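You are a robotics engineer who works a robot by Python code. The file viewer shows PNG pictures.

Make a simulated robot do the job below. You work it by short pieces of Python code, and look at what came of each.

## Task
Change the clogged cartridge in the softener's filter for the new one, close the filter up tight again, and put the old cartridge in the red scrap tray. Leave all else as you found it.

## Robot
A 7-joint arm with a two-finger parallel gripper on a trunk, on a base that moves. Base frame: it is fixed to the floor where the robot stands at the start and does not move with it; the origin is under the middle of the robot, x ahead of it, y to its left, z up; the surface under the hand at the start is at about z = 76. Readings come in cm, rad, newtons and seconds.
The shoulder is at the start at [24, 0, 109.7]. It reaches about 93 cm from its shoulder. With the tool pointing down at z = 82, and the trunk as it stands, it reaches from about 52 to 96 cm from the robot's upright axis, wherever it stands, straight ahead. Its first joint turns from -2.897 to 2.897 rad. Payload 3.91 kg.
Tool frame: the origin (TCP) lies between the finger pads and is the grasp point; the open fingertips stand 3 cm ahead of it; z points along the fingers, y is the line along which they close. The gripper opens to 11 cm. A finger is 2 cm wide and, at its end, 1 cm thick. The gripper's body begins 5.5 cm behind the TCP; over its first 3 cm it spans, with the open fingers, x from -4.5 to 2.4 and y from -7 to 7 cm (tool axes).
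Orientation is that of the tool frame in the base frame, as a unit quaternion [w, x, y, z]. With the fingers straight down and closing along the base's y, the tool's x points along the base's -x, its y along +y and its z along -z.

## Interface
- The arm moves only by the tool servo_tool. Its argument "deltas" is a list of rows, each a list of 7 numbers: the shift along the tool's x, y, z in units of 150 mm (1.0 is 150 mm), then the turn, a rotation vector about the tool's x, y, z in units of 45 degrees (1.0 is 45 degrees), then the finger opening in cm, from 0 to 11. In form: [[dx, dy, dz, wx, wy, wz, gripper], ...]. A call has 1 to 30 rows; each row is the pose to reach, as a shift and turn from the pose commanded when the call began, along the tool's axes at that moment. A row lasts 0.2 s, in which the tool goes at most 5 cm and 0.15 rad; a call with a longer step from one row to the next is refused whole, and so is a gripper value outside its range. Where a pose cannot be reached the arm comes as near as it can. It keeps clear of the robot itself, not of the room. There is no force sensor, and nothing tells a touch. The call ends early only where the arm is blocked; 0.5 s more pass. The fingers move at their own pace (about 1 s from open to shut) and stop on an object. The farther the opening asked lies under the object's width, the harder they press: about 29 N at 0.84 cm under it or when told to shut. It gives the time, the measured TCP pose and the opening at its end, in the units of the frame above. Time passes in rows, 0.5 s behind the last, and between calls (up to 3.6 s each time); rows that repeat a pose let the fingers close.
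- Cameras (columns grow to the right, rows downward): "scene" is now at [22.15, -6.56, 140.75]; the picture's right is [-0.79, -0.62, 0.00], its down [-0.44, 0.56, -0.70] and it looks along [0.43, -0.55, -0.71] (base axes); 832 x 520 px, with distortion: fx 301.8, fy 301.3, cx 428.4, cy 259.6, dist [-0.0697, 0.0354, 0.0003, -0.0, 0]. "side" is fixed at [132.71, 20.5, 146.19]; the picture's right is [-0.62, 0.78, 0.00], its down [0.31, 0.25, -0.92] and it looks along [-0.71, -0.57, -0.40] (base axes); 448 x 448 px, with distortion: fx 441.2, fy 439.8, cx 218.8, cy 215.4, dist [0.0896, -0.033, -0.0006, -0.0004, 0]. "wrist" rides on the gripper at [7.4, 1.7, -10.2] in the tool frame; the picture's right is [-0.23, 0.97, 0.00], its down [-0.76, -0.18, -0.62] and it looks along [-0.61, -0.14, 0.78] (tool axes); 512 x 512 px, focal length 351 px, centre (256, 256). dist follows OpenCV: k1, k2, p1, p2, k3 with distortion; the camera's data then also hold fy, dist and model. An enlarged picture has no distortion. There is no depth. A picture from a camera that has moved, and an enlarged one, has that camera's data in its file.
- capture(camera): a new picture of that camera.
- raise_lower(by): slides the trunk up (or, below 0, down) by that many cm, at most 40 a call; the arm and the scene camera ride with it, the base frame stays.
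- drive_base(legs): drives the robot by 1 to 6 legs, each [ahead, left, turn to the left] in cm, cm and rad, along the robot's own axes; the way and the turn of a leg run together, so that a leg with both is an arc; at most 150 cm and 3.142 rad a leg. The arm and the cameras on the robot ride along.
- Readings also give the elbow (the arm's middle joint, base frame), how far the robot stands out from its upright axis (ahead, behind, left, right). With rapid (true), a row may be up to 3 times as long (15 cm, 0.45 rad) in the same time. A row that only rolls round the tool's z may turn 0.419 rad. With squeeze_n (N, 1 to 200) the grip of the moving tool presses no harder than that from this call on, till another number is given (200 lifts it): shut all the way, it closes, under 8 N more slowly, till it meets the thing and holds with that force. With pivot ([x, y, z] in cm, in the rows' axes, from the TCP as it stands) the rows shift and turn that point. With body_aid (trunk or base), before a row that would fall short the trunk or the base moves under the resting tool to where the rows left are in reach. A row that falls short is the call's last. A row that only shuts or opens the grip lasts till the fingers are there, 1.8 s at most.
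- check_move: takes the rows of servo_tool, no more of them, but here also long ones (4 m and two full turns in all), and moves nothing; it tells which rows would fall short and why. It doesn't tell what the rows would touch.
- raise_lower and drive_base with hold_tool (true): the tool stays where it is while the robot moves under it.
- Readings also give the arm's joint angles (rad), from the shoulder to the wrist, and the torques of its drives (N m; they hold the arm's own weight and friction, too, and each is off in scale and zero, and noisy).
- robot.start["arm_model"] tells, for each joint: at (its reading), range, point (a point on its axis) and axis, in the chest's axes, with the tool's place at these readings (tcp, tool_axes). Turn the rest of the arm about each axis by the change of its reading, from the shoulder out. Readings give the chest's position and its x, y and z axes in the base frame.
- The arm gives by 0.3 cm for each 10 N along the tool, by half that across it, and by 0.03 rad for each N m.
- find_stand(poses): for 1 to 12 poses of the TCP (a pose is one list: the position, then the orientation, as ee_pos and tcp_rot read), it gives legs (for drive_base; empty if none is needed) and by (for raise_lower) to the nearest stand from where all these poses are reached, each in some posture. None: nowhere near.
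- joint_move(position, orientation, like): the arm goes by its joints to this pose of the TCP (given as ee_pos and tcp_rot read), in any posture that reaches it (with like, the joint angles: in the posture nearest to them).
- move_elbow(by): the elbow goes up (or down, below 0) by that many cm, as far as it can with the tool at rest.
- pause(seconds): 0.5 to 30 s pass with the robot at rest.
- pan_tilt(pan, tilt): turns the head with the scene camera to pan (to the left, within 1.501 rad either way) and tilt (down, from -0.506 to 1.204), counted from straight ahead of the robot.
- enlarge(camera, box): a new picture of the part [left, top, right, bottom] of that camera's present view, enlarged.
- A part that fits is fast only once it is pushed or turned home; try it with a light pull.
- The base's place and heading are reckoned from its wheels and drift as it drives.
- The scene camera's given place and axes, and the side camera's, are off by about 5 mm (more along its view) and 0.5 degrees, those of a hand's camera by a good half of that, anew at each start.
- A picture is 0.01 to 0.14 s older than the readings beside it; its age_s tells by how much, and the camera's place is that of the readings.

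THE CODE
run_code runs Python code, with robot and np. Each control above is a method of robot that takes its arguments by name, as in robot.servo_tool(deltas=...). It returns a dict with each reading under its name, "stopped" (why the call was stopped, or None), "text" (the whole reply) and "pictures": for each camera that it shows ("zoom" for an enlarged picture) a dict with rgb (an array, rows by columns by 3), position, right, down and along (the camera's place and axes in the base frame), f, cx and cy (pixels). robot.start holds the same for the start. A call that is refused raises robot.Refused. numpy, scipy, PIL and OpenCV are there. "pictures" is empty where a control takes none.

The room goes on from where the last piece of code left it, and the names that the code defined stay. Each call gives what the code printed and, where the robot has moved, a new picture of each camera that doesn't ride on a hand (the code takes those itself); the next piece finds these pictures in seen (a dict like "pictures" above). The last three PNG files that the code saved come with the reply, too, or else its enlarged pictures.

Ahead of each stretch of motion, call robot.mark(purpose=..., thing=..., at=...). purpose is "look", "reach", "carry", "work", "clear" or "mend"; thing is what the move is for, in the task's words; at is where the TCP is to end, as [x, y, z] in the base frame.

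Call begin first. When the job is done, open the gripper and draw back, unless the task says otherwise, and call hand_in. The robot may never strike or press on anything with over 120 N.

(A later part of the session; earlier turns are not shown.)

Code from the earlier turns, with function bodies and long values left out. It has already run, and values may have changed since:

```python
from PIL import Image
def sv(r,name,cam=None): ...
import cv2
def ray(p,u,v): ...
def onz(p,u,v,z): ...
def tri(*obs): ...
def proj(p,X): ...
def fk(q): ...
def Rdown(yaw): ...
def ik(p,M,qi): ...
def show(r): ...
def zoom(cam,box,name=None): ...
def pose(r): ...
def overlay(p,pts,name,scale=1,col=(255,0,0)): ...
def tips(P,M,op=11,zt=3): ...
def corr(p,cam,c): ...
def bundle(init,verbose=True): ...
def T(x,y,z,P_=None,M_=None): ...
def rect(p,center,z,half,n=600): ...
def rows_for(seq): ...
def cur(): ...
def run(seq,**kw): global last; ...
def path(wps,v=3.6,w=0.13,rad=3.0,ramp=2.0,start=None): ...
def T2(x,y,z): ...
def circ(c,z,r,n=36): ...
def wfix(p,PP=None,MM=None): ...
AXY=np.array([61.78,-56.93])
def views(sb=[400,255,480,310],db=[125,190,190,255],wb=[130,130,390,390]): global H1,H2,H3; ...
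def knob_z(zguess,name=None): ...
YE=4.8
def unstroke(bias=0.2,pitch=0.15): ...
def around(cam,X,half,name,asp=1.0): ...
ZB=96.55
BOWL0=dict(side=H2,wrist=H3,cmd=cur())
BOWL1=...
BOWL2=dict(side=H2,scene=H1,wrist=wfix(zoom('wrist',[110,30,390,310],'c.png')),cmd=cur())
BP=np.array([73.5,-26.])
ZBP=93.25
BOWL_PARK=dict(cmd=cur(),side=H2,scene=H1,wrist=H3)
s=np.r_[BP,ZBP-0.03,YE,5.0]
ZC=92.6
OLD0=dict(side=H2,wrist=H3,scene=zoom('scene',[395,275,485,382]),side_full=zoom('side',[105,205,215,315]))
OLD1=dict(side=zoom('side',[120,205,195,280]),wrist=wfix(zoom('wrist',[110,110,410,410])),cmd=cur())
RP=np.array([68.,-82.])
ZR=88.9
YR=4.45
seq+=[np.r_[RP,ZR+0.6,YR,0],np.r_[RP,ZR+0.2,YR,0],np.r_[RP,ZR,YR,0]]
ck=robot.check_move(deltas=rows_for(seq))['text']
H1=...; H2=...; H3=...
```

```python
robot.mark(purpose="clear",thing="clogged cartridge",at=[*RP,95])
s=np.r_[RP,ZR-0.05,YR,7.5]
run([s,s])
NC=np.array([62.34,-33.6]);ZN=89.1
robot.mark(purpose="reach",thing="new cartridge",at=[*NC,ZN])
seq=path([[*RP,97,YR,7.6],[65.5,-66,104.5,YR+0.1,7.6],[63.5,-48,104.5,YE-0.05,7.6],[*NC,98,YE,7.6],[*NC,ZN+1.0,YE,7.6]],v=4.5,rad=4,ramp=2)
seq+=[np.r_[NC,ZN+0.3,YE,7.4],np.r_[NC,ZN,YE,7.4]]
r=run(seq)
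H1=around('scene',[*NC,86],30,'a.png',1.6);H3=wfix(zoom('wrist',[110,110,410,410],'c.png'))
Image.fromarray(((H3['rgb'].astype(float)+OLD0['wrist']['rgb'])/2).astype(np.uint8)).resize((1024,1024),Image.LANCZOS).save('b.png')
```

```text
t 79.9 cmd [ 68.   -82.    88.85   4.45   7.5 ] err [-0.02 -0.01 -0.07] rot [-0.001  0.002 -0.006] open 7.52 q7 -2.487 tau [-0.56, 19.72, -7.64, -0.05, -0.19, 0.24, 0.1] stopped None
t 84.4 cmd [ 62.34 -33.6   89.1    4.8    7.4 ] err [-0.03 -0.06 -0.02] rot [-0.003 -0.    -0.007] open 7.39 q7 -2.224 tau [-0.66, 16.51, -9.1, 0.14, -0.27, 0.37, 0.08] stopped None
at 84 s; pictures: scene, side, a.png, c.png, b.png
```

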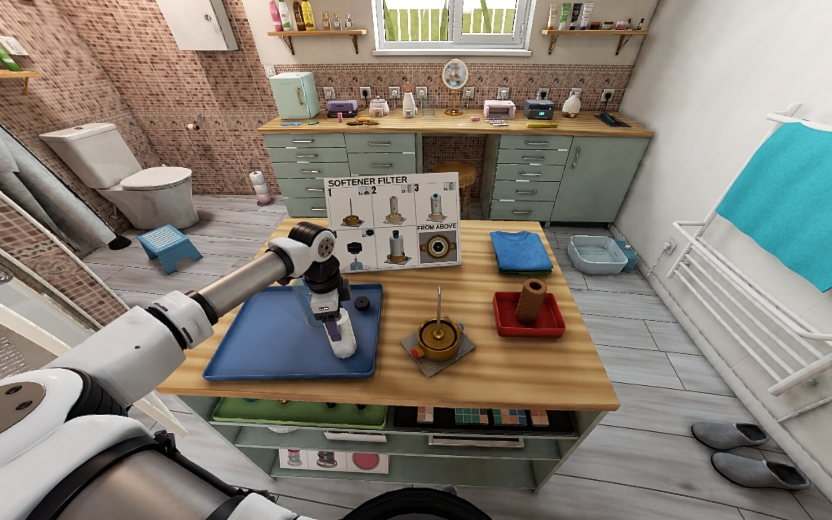

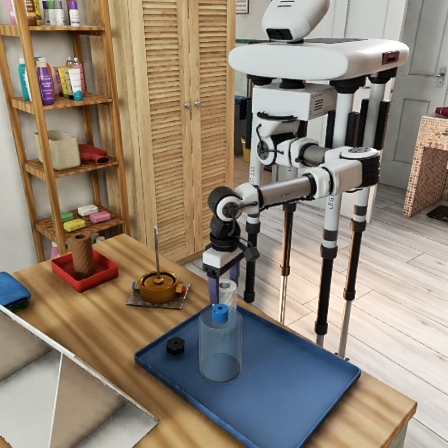

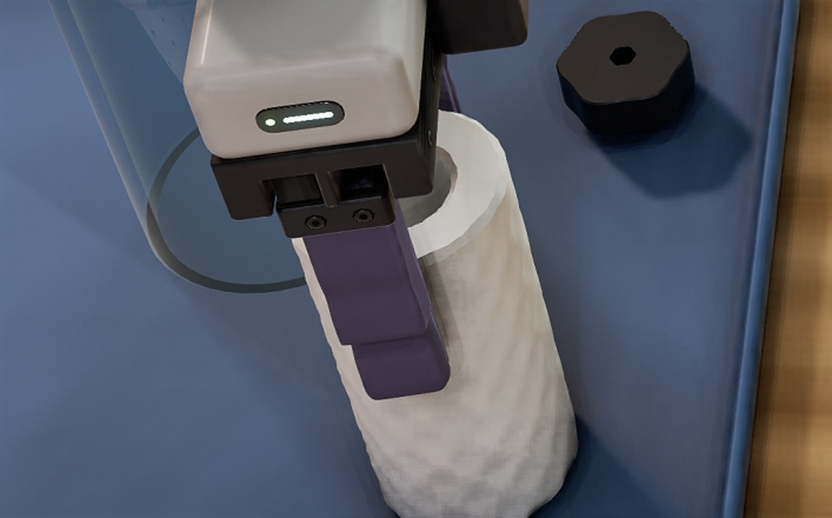

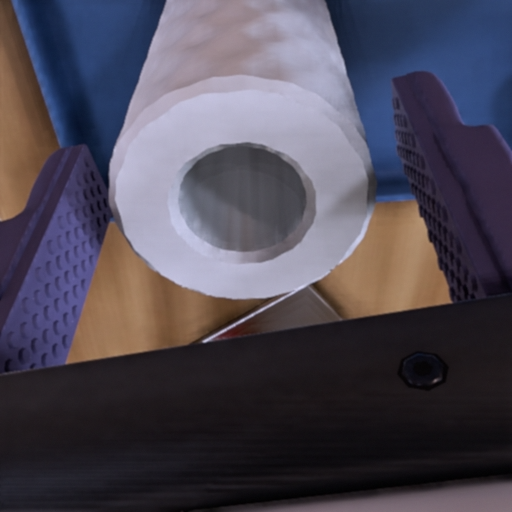

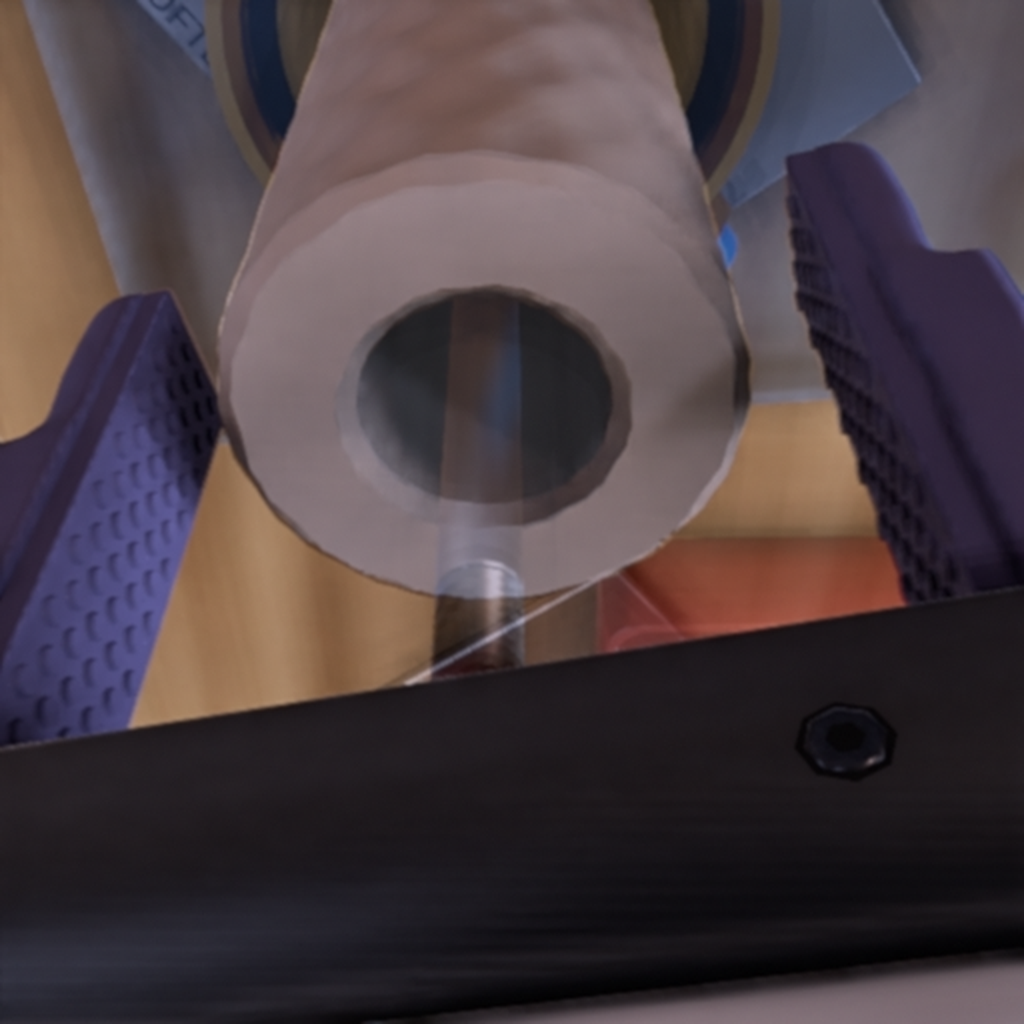

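```python
robot.mark(purpose="carry",thing="new cartridge",at=[*AXY,111])
run([np.r_[NC,ZN,YE,0]])
seq=path([[*NC,100,YE,0],[62.1,-44,112.8,YE,0],[*AXY,113.3,YE,0],[*AXY,110.8,YE,0]],v=4.0,rad=4,ramp=2.5)
print(np.array(seq)[:,:3].round(1).tolist())
r=run(seq)
H1=around('scene',[*AXY,99],26,'a.png',1.6);H2=around('side',[*AXY,101],36,'b.png');H3=wfix(zoom('wrist',[110,110,410,410],'c.png'))
```

```text
t 85.4 cmd [ 62.34 -33.6   89.1    4.8    0.  ] err [-0.03 -0.06 -0.01] rot [-0.003 -0.    -0.007] open 5.75 q7 -2.224 tau [-0.19, 16.15, -8.0, -0.19, -0.19, 0.23, 0.09] stopped None
[[62.3, -33.6, 89.9], [62.3, -33.6, 92.3], [62.3, -33.6, 96.0], [62.3, -34.3, 99.9], [62.3, -36.3, 103.3], [62.2, -38.8, 106.4], [62.2, -41.3, 109.4], [62.1, -44.3, 112.0], [62.0, -48.1, 113.0], [61.9, -52.0, 113.1], [61.8, -55.8, 113.2], [61.8, -56.9, 111.6], [61.8, -56.9, 110.8]]
t 88.5 cmd [ 61.78 -56.93 110.8    4.8    0.  ] err [-0.1  -0.04 -0.04] rot [-0.003 -0.    -0.007] open 5.75 q7 -2.663 tau [-0.67, 14.61, -7.68, -2.41, -0.24, 0.13, 0.07] stopped None
at 88 s; pictures: scene, side, a.png, b.png, c.png
```

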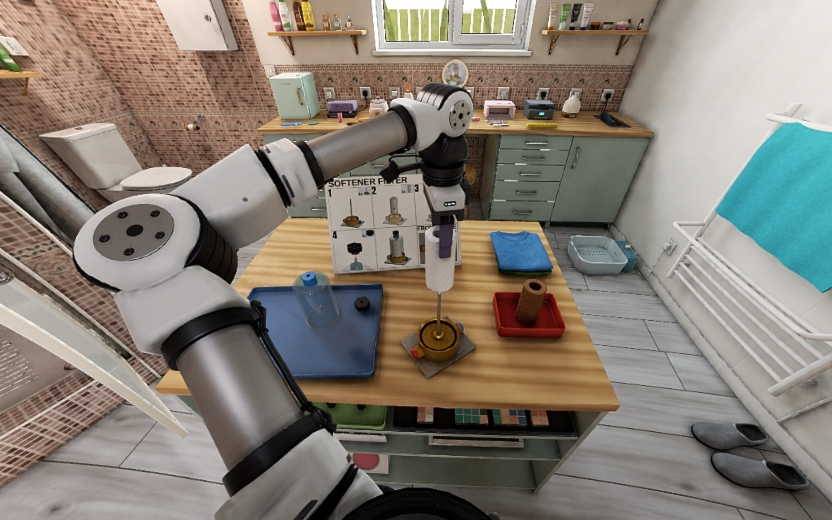

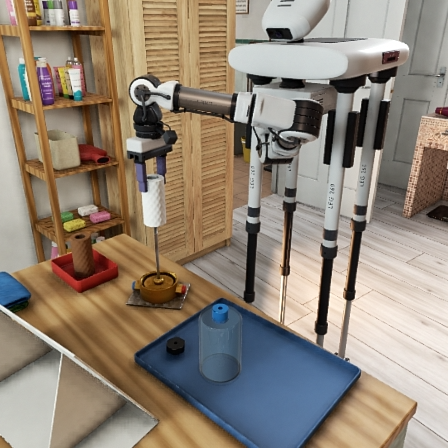

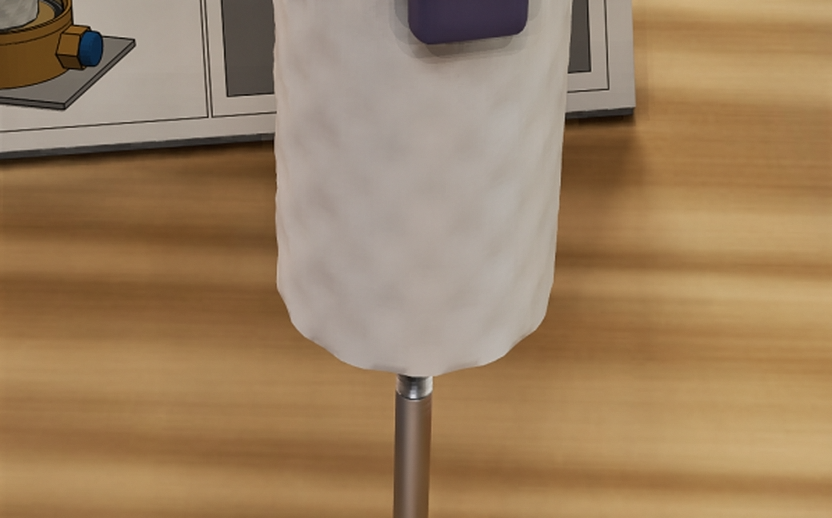

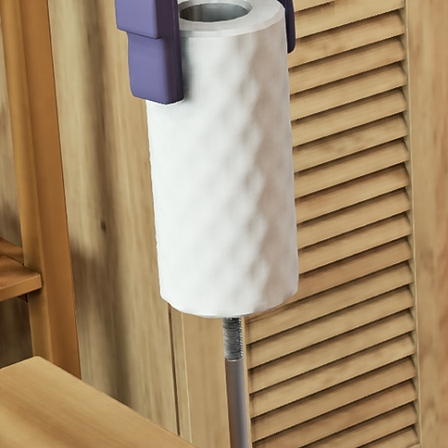

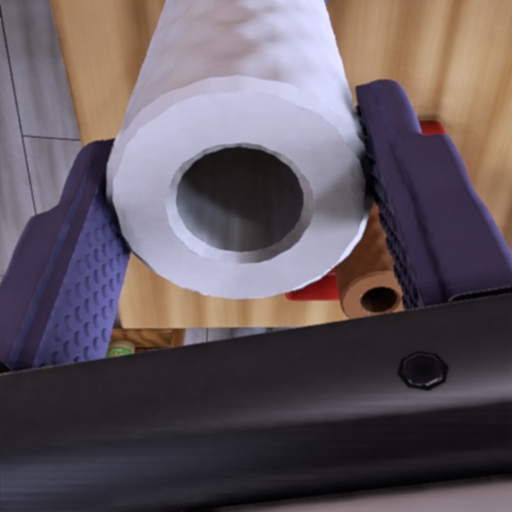

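```python
robot.mark(purpose="work",thing="new cartridge: seat on the spigot",at=[*AXY,ZC])
zs=[110.3,109.0,107.0,104.3,101.5,98.8,96.6,95.2,94.4,93.8,93.3,92.9,92.6]
r=run([np.r_[AXY,z,YE,0] for z in zs])
H1=zoom('scene',[395,275,485,382],'a.png');H2=zoom('side',[105,205,215,315]);H3=wfix(zoom('wrist',[110,110,410,410]))
Image.fromarray(np.hstack([OLD0['side_full']['rgb'],H2['rgb']])).resize((1792,896),Image.LANCZOS).save('b.png')
Image.fromarray(np.hstack([OLD1['wrist']['rgb'],H3['rgb']])).save('c.png')
```

```text
t 91.4 cmd [ 61.78 -56.93  92.6    4.8    0.  ] err [ 0.    0.   -0.04] rot [-0.004  0.001 -0.007] open 5.75 q7 -2.742 tau [0.32, 14.49, -7.66, -0.77, -0.28, 0.36, 0.14] stopped None
at 91 s; pictures: scene, side, a.png, b.png, c.png
```

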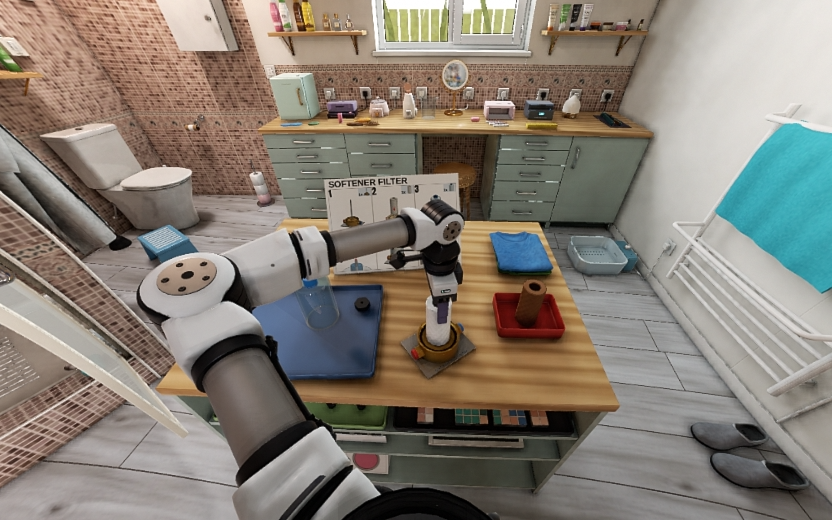

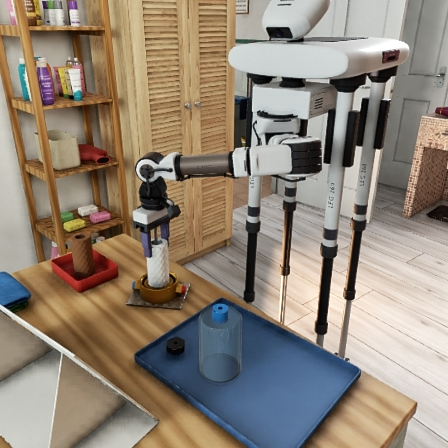

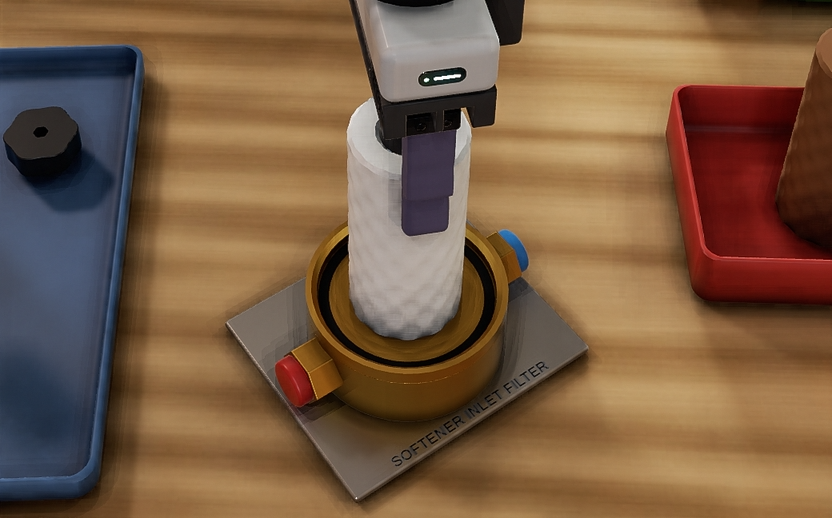

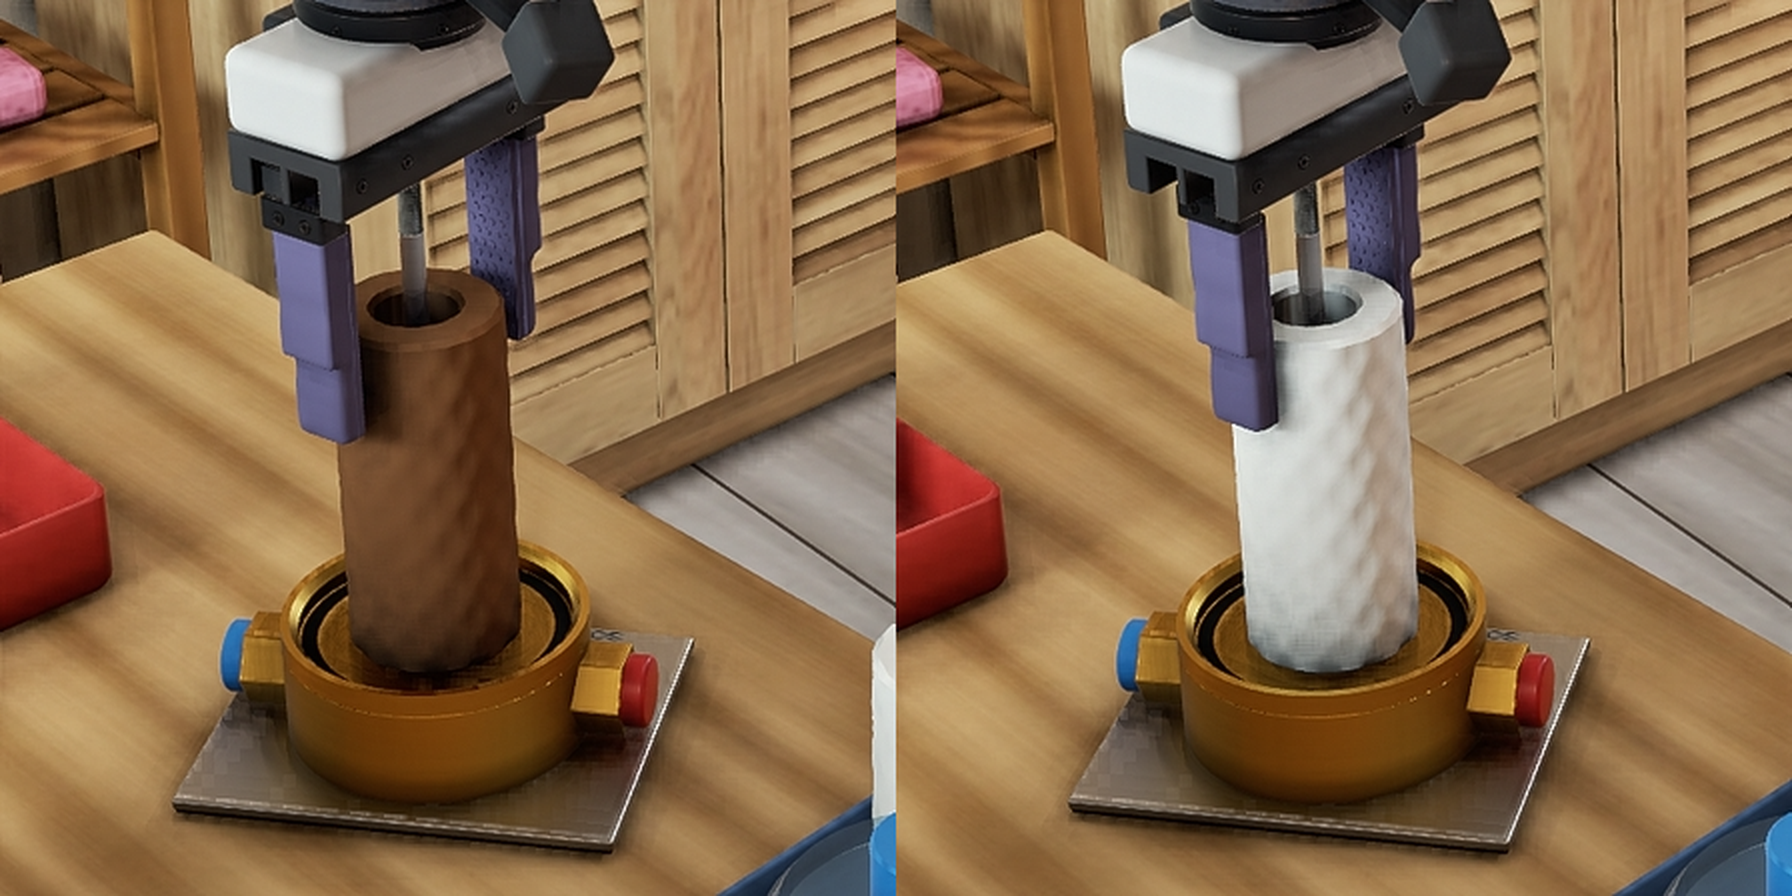

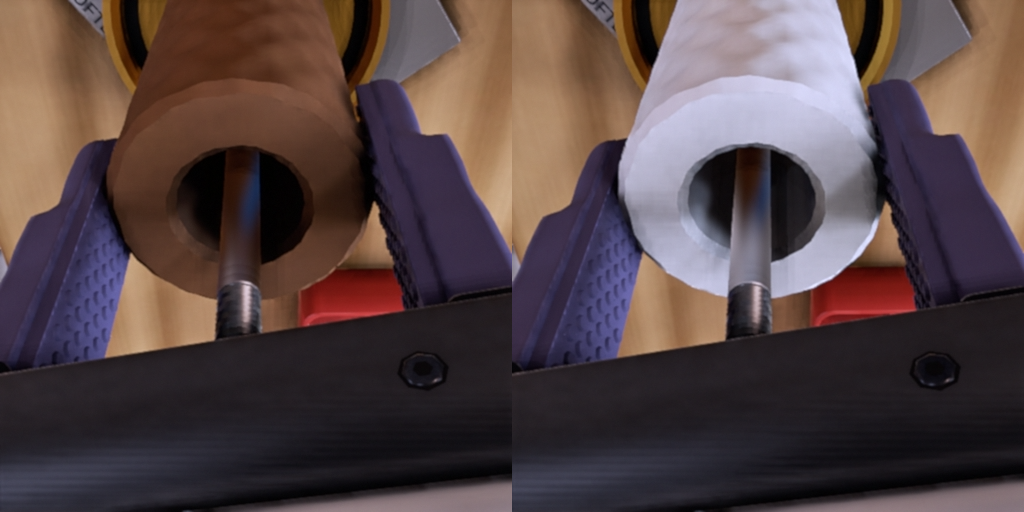

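```python
A0=zoom('side',[120,205,195,280])
r=run([np.r_[AXY,z,YE,0] for z in (92.4,92.2)])
A1=zoom('side',[120,205,195,280])
Image.fromarray(np.hstack([OLD1['side']['rgb'],A0['rgb'],A1['rgb']])).save('b.png')
def shift(p0,p1,box):
    x0,y0,x1,y1=box;g0=cv2.cvtColor(p0['rgb'],cv2.COLOR_RGB2GRAY).astype(np.float32);g1=cv2.cvtColor(p1['rgb'],cv2.COLOR_RGB2GRAY).astype(np.float32)
    m=14;res=cv2.matchTemplate(g1[y0-m:y1+m,x0-m:x1+m],g0[y0:y1,x0:x1],cv2.TM_CCOEFF_NORMED);j,i=np.unravel_index(res.argmax(),res.shape)
    def sub(a,b_,c_): return 0.5*(a-c_)/(a-2*b_+c_)
    try: return np.round([i-m+sub(*res[j,i-1:i+2]),j-m+sub(*res[j-1:j+2,i]),res.max()],2)
    except Exception: return np.round([i-m,j-m,res.max()],2)
print('cart',shift(A0,A1,(225,205,280,260)),'hand',shift(A0,A1,(85,95,170,170)),'cm/px',116/A0['f'])
```

```text
t 91.9 cmd [ 61.78 -56.93  92.2    4.8    0.  ] err [-0.01  0.    0.36] rot [-0.004  0.001 -0.007] open 5.75 q7 -2.74 tau [0.02, 12.62, -4.57, 0.03, -0.16, 0.16, 0.1] stopped None
cart [-0.05  1.    0.99] hand [-0.25  1.19  1.  ] cm/px 0.04404282785329182
at 92 s; pictures: scene, side, b.png
```

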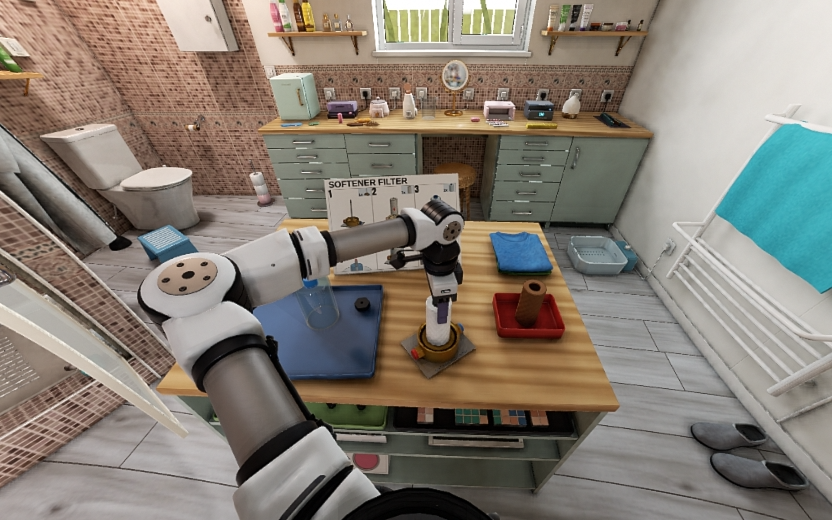

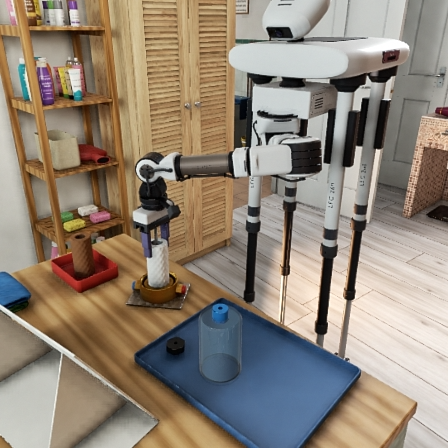

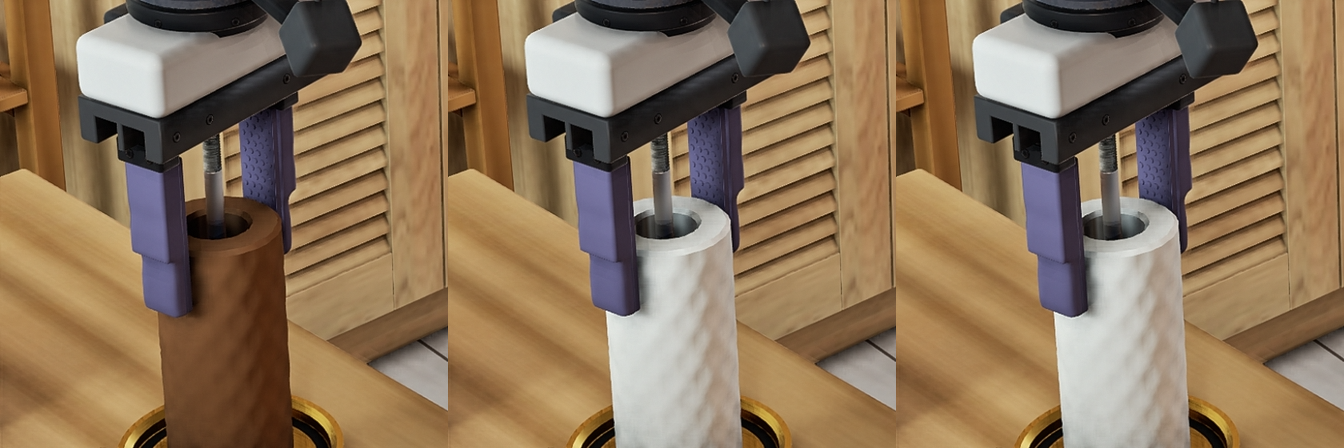

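```python
robot.mark(purpose="clear",thing="new cartridge",at=[*AXY,103])
run([np.r_[AXY,92.5,YE,0],np.r_[AXY,92.55,YE,7.5]])
ZBG=93.05
robot.mark(purpose="reach",thing="filter's bowl",at=[*BP,ZBG])
seq=path([[*AXY,104.5,YE,7.5],[*BP,101,YE,5.2],[*BP,ZBG+1.0,YE,5.0]],v=4.2,rad=3.5,ramp=2)
seq+=[np.r_[BP,ZBG+0.3,YE,5.0],np.r_[BP,ZBG,YE,5.0]]
r=run(seq)
H3=wfix(zoom('wrist',[130,130,390,390]));H2=zoom('side',[105,205,215,315],'a.png')
Image.fromarray(np.hstack([BOWL0['wrist']['rgb'],H3['rgb']])).save('c.png')
print(shift(BOWL0['wrist'],H3,(150,30,330,150)))
```

```text
t 92.8 cmd [ 61.78 -56.93  92.55   4.8    7.5 ] err [-0.06  0.    0.  ] rot [-0.004  0.001 -0.007] open 7.51 q7 -2.742 tau [-0.68, 14.95, -8.31, -0.58, -0.2, 0.29, 0.02] stopped None
t 96.4 cmd [ 73.5  -26.    93.05   4.8    5.  ] err [0.04 0.04 0.13] rot [-0.002  0.004 -0.001] open 5.08 q7 -1.869 tau [0.07, 20.09, -7.8, 0.43, -0.07, 0.12, 0.01] stopped None
[-1.99  2.26  0.38]
at 96 s; pictures: scene, side, a.png, c.png
```

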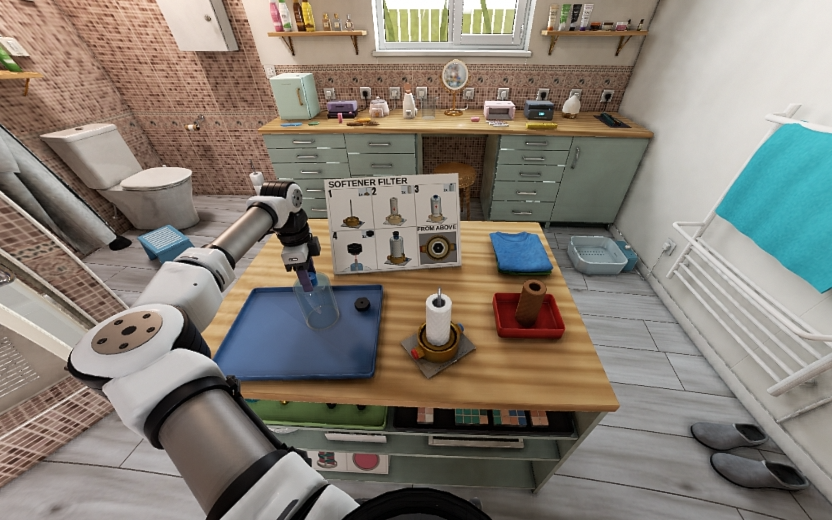

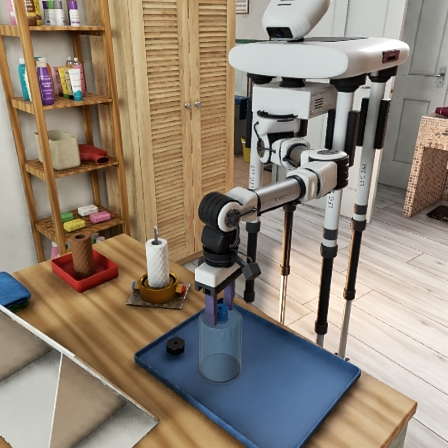

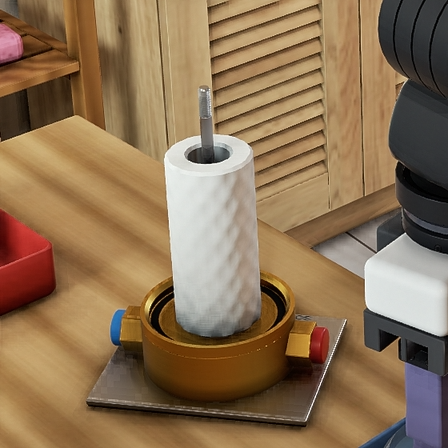

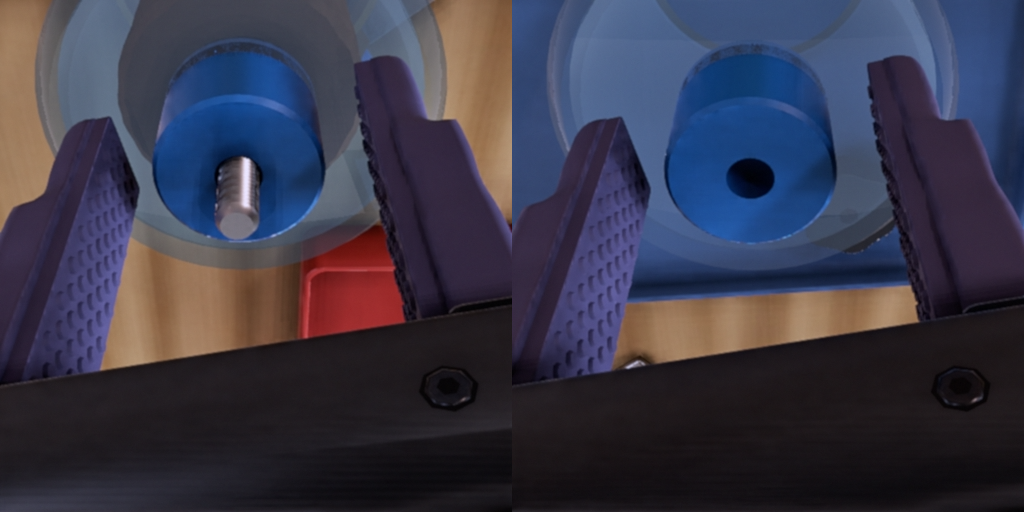

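```python
robot.mark(purpose="carry",thing="filter's bowl",at=[*AXY,101.7])
run([np.r_[BP,ZBG,YE,0]])
seq=path([[*BP,105,YE,0],[67.5,-42,117.5,YE,0],[*AXY,118,YE,0],[*AXY,114.5,YE,0]],v=3.8,rad=3,ramp=2.5)
seq+=path([[*AXY,101.7,YE,0]],v=2.6,ramp=2,start=seq[-1])
print(np.array(seq)[:,:3].round(1).tolist())
r=run(seq)
H1=zoom('scene',[395,265,485,382]);H2=zoom('side',[105,200,215,310]);H3=wfix(zoom('wrist',[110,30,390,310]))
Image.fromarray(np.hstack([BOWL2['wrist']['rgb'],H3['rgb']])).save('c.png')
Image.fromarray(np.hstack([BOWL2['side']['rgb'],H2['rgb']])).resize((1792,896),Image.LANCZOS).save('b.png')
Image.fromarray(np.hstack([BOWL2['scene']['rgb'][:,220:620],H1['rgb'][:,220:620]])).resize((1600,1036),Image.LANCZOS).save('a.png')
print('side neck',shift(BOWL2['side'],H2,(165,45,232,110)),'side base',shift(BOWL2['side'],H2,(90,360,330,430)),116/H2['f'])
print('scene neck',shift(BOWL2['scene'],H1,(372,20,460,118)),'scene base',shift(BOWL2['scene'],H1,(280,380,560,495)),66/H1['f'])
print('wrist neck',shift(BOWL2['wrist'],H3,(200,280,320,400)))
```

```text
t 97.3 cmd [ 73.5  -26.    93.05   4.8    0.  ] err [0.03 0.04 0.12] rot [-0.002  0.004 -0.001] open 3.38 q7 -1.869 tau [-0.7, 20.08, -7.2, 0.04, -0.19, 0.19, 0.05] stopped None
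[[73.5, -26.0, 93.8], [73.5, -26.0, 95.9], [73.5, -26.0, 99.2], [73.5, -26.0, 102.8], [73.0, -27.4, 105.9], [72.0, -30.0, 108.1], [71.0, -32.7, 110.2], [70.0, -35.3, 112.3], [69.0, -38.0, 114.4], [68.0, -40.7, 116.4], [66.8, -43.9, 117.5], [65.5, -47.2, 117.7], [64.3, -50.5, 117.8], [63.0, -53.8, 117.9], [61.9, -56.7, 117.3], [61.8, -56.9, 115.2], [61.8, -56.9, 114.5], [61.8, -56.9, 113.9], [61.8, -56.9, 111.9], [61.8, -56.9, 109.4], [61.8, -56.9, 106.8], [61.8, -56.9, 104.3], [61.8, -56.9, 102.3], [61.8, -56.9, 101.7]]
t 102.5 cmd [ 61.78 -56.93 101.7    4.8    0.  ] err [ 0.05 -0.06 -0.01] rot [-0.     0.003 -0.001] open 3.38 q7 -2.697 tau [-0.59, 15.48, -8.93, -2.7, -0.25, 0.28, 0.15] stopped None
side neck [-0.42 -2.58  0.96] side base [-0.01 -0.08  0.96] 0.06453766551685768
scene neck [-0.87 -2.14  0.97] scene base [0.1  0.2  0.97] 0.0500872732791986
wrist neck [-0.03  0.81  0.99]
at 103 s; pictures: scene, side, c.png, b.png, a.png
```

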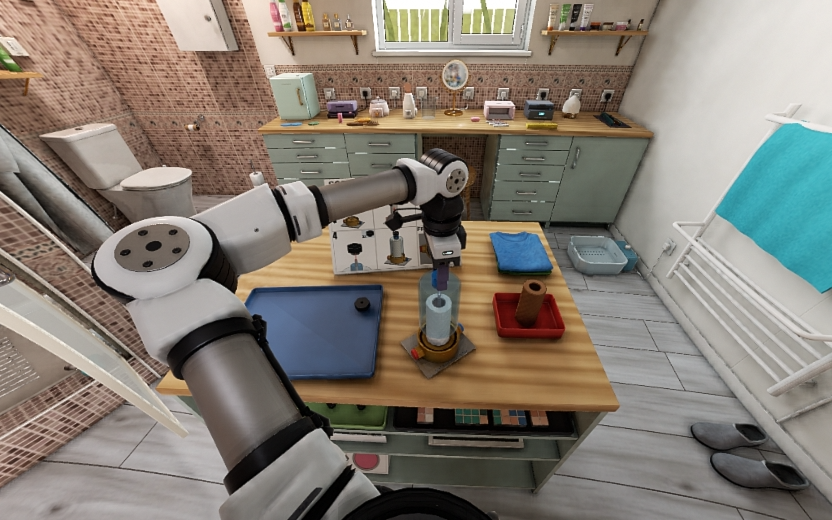

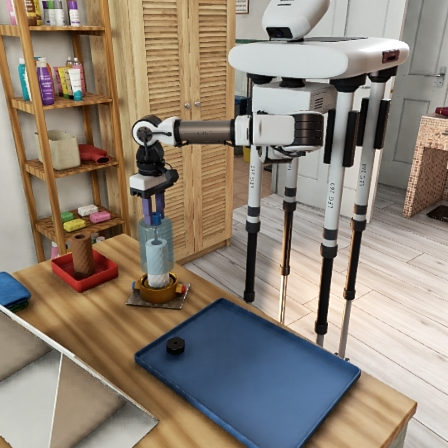

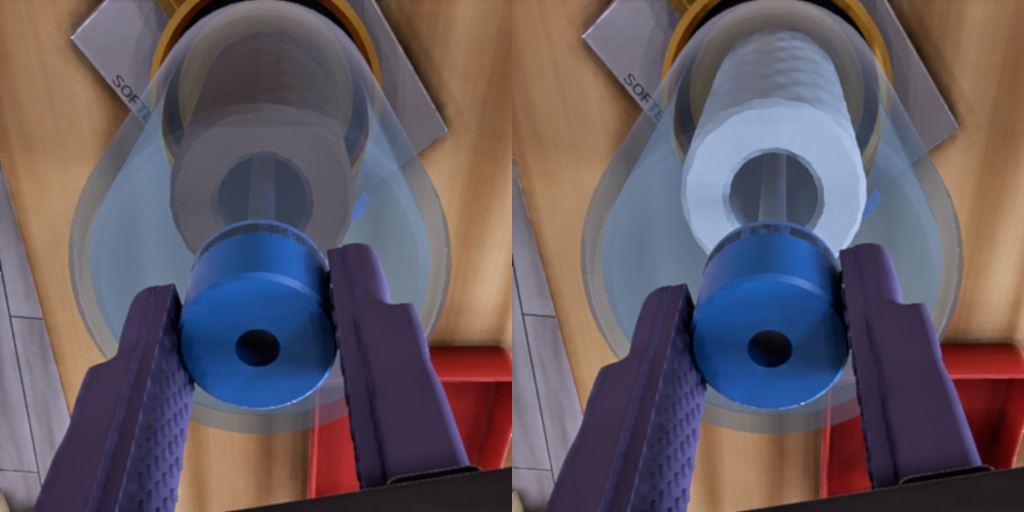

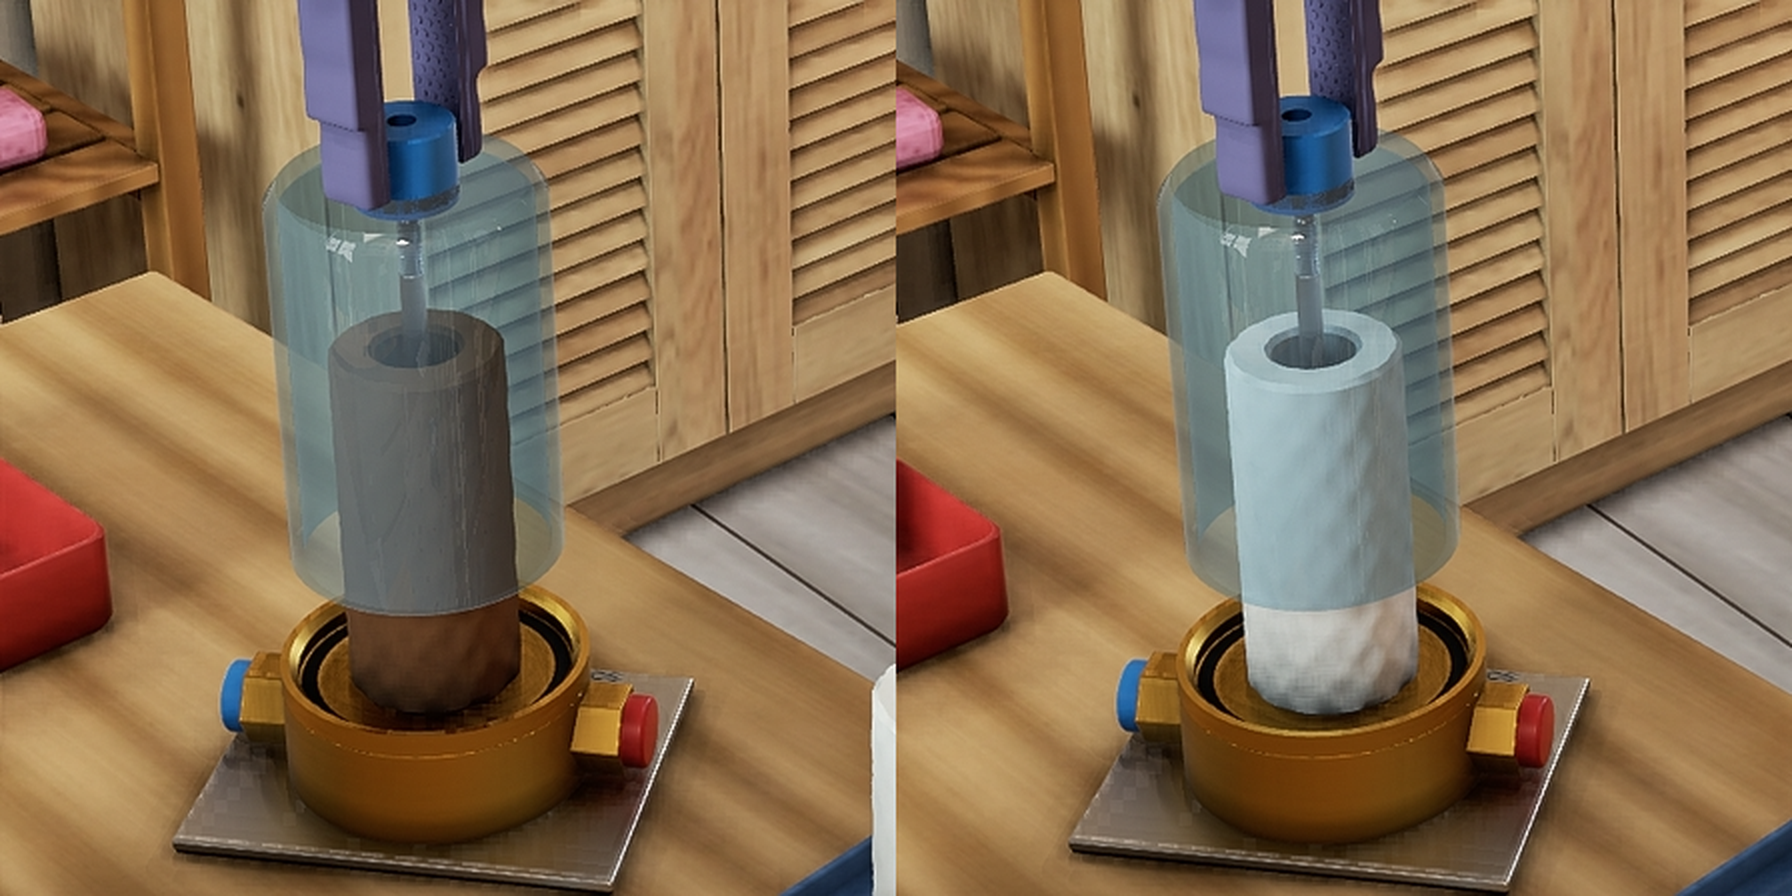

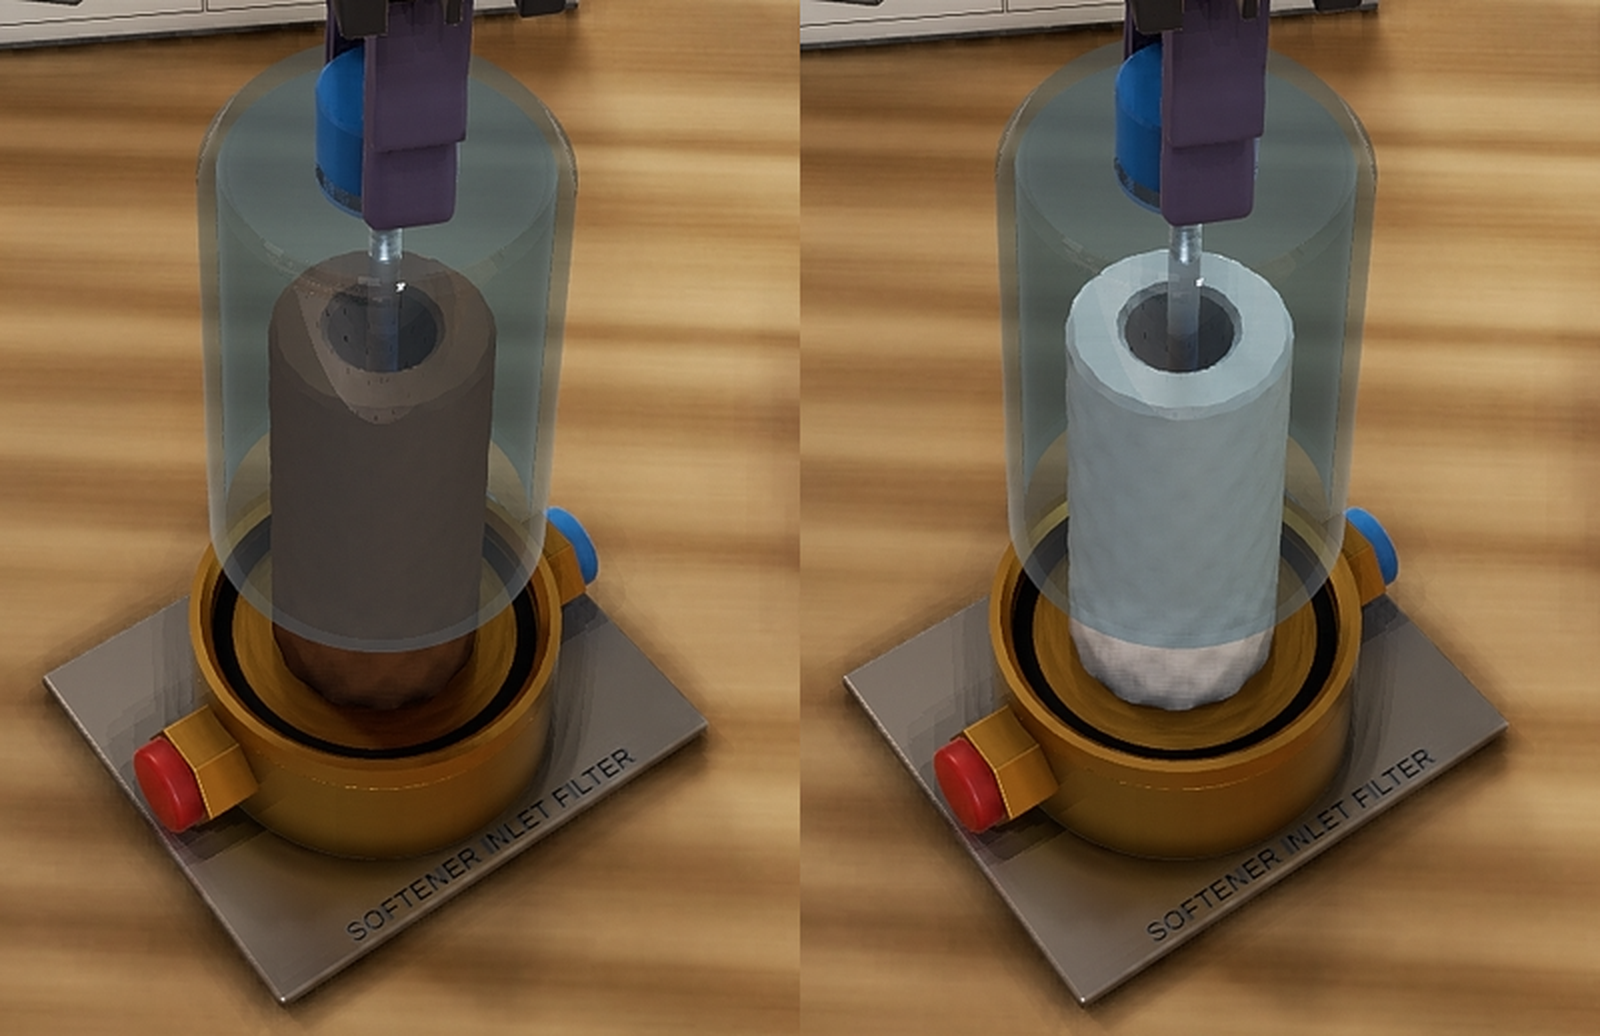

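```python
robot.mark(purpose="work",thing="filter's bowl: seat it",at=[*AXY,ZB])
r=run([np.r_[AXY,z,YE,0] for z in (101.4,101.0,100.6,100.2)])
if r['ee_pos'][2]-100.2<0.25:
    r=run([np.r_[AXY,z,YE,0] for z in (99.7,98.9,98.1,97.5,97.1,96.75,96.45,96.2)])
H2=zoom('side',[130,205,180,255]);H3=wfix(zoom('wrist',[130,130,390,390]));H1=zoom('scene',[395,270,485,382],'a.png')
Image.fromarray(np.hstack([BOWL1['wrist']['rgb'],H3['rgb']])).save('c.png')
Image.fromarray(np.hstack([BOWL1['side']['rgb'],H2['rgb']])).resize((1792,896),Image.LANCZOS).save('b.png')
print('side neck',shift(BOWL1['side'],H2,(215,225,300,335)),116/H2['f'])
```

```text
t 103.6 cmd [ 61.78 -56.93 100.2    4.8    0.  ] err [-0.06 -0.03 -0.16] rot [-0.002  0.004 -0.001] open 3.38 q7 -2.704 tau [-0.54, 15.14, -8.96, -2.08, -0.17, 0.18, 0.06] stopped None
t 105.5 cmd [ 61.78 -56.93  96.2    4.8    0.  ] err [0.01 0.07 0.33] rot [-0.     0.003 -0.001] open 3.38 q7 -2.719 tau [-0.15, 12.02, -5.63, 0.09, -0.34, -0.09, 0.1] stopped None
side neck [-0.31  0.58  0.92] 0.02941027331271234
at 106 s; pictures: scene, side, a.png, c.png, b.png
```

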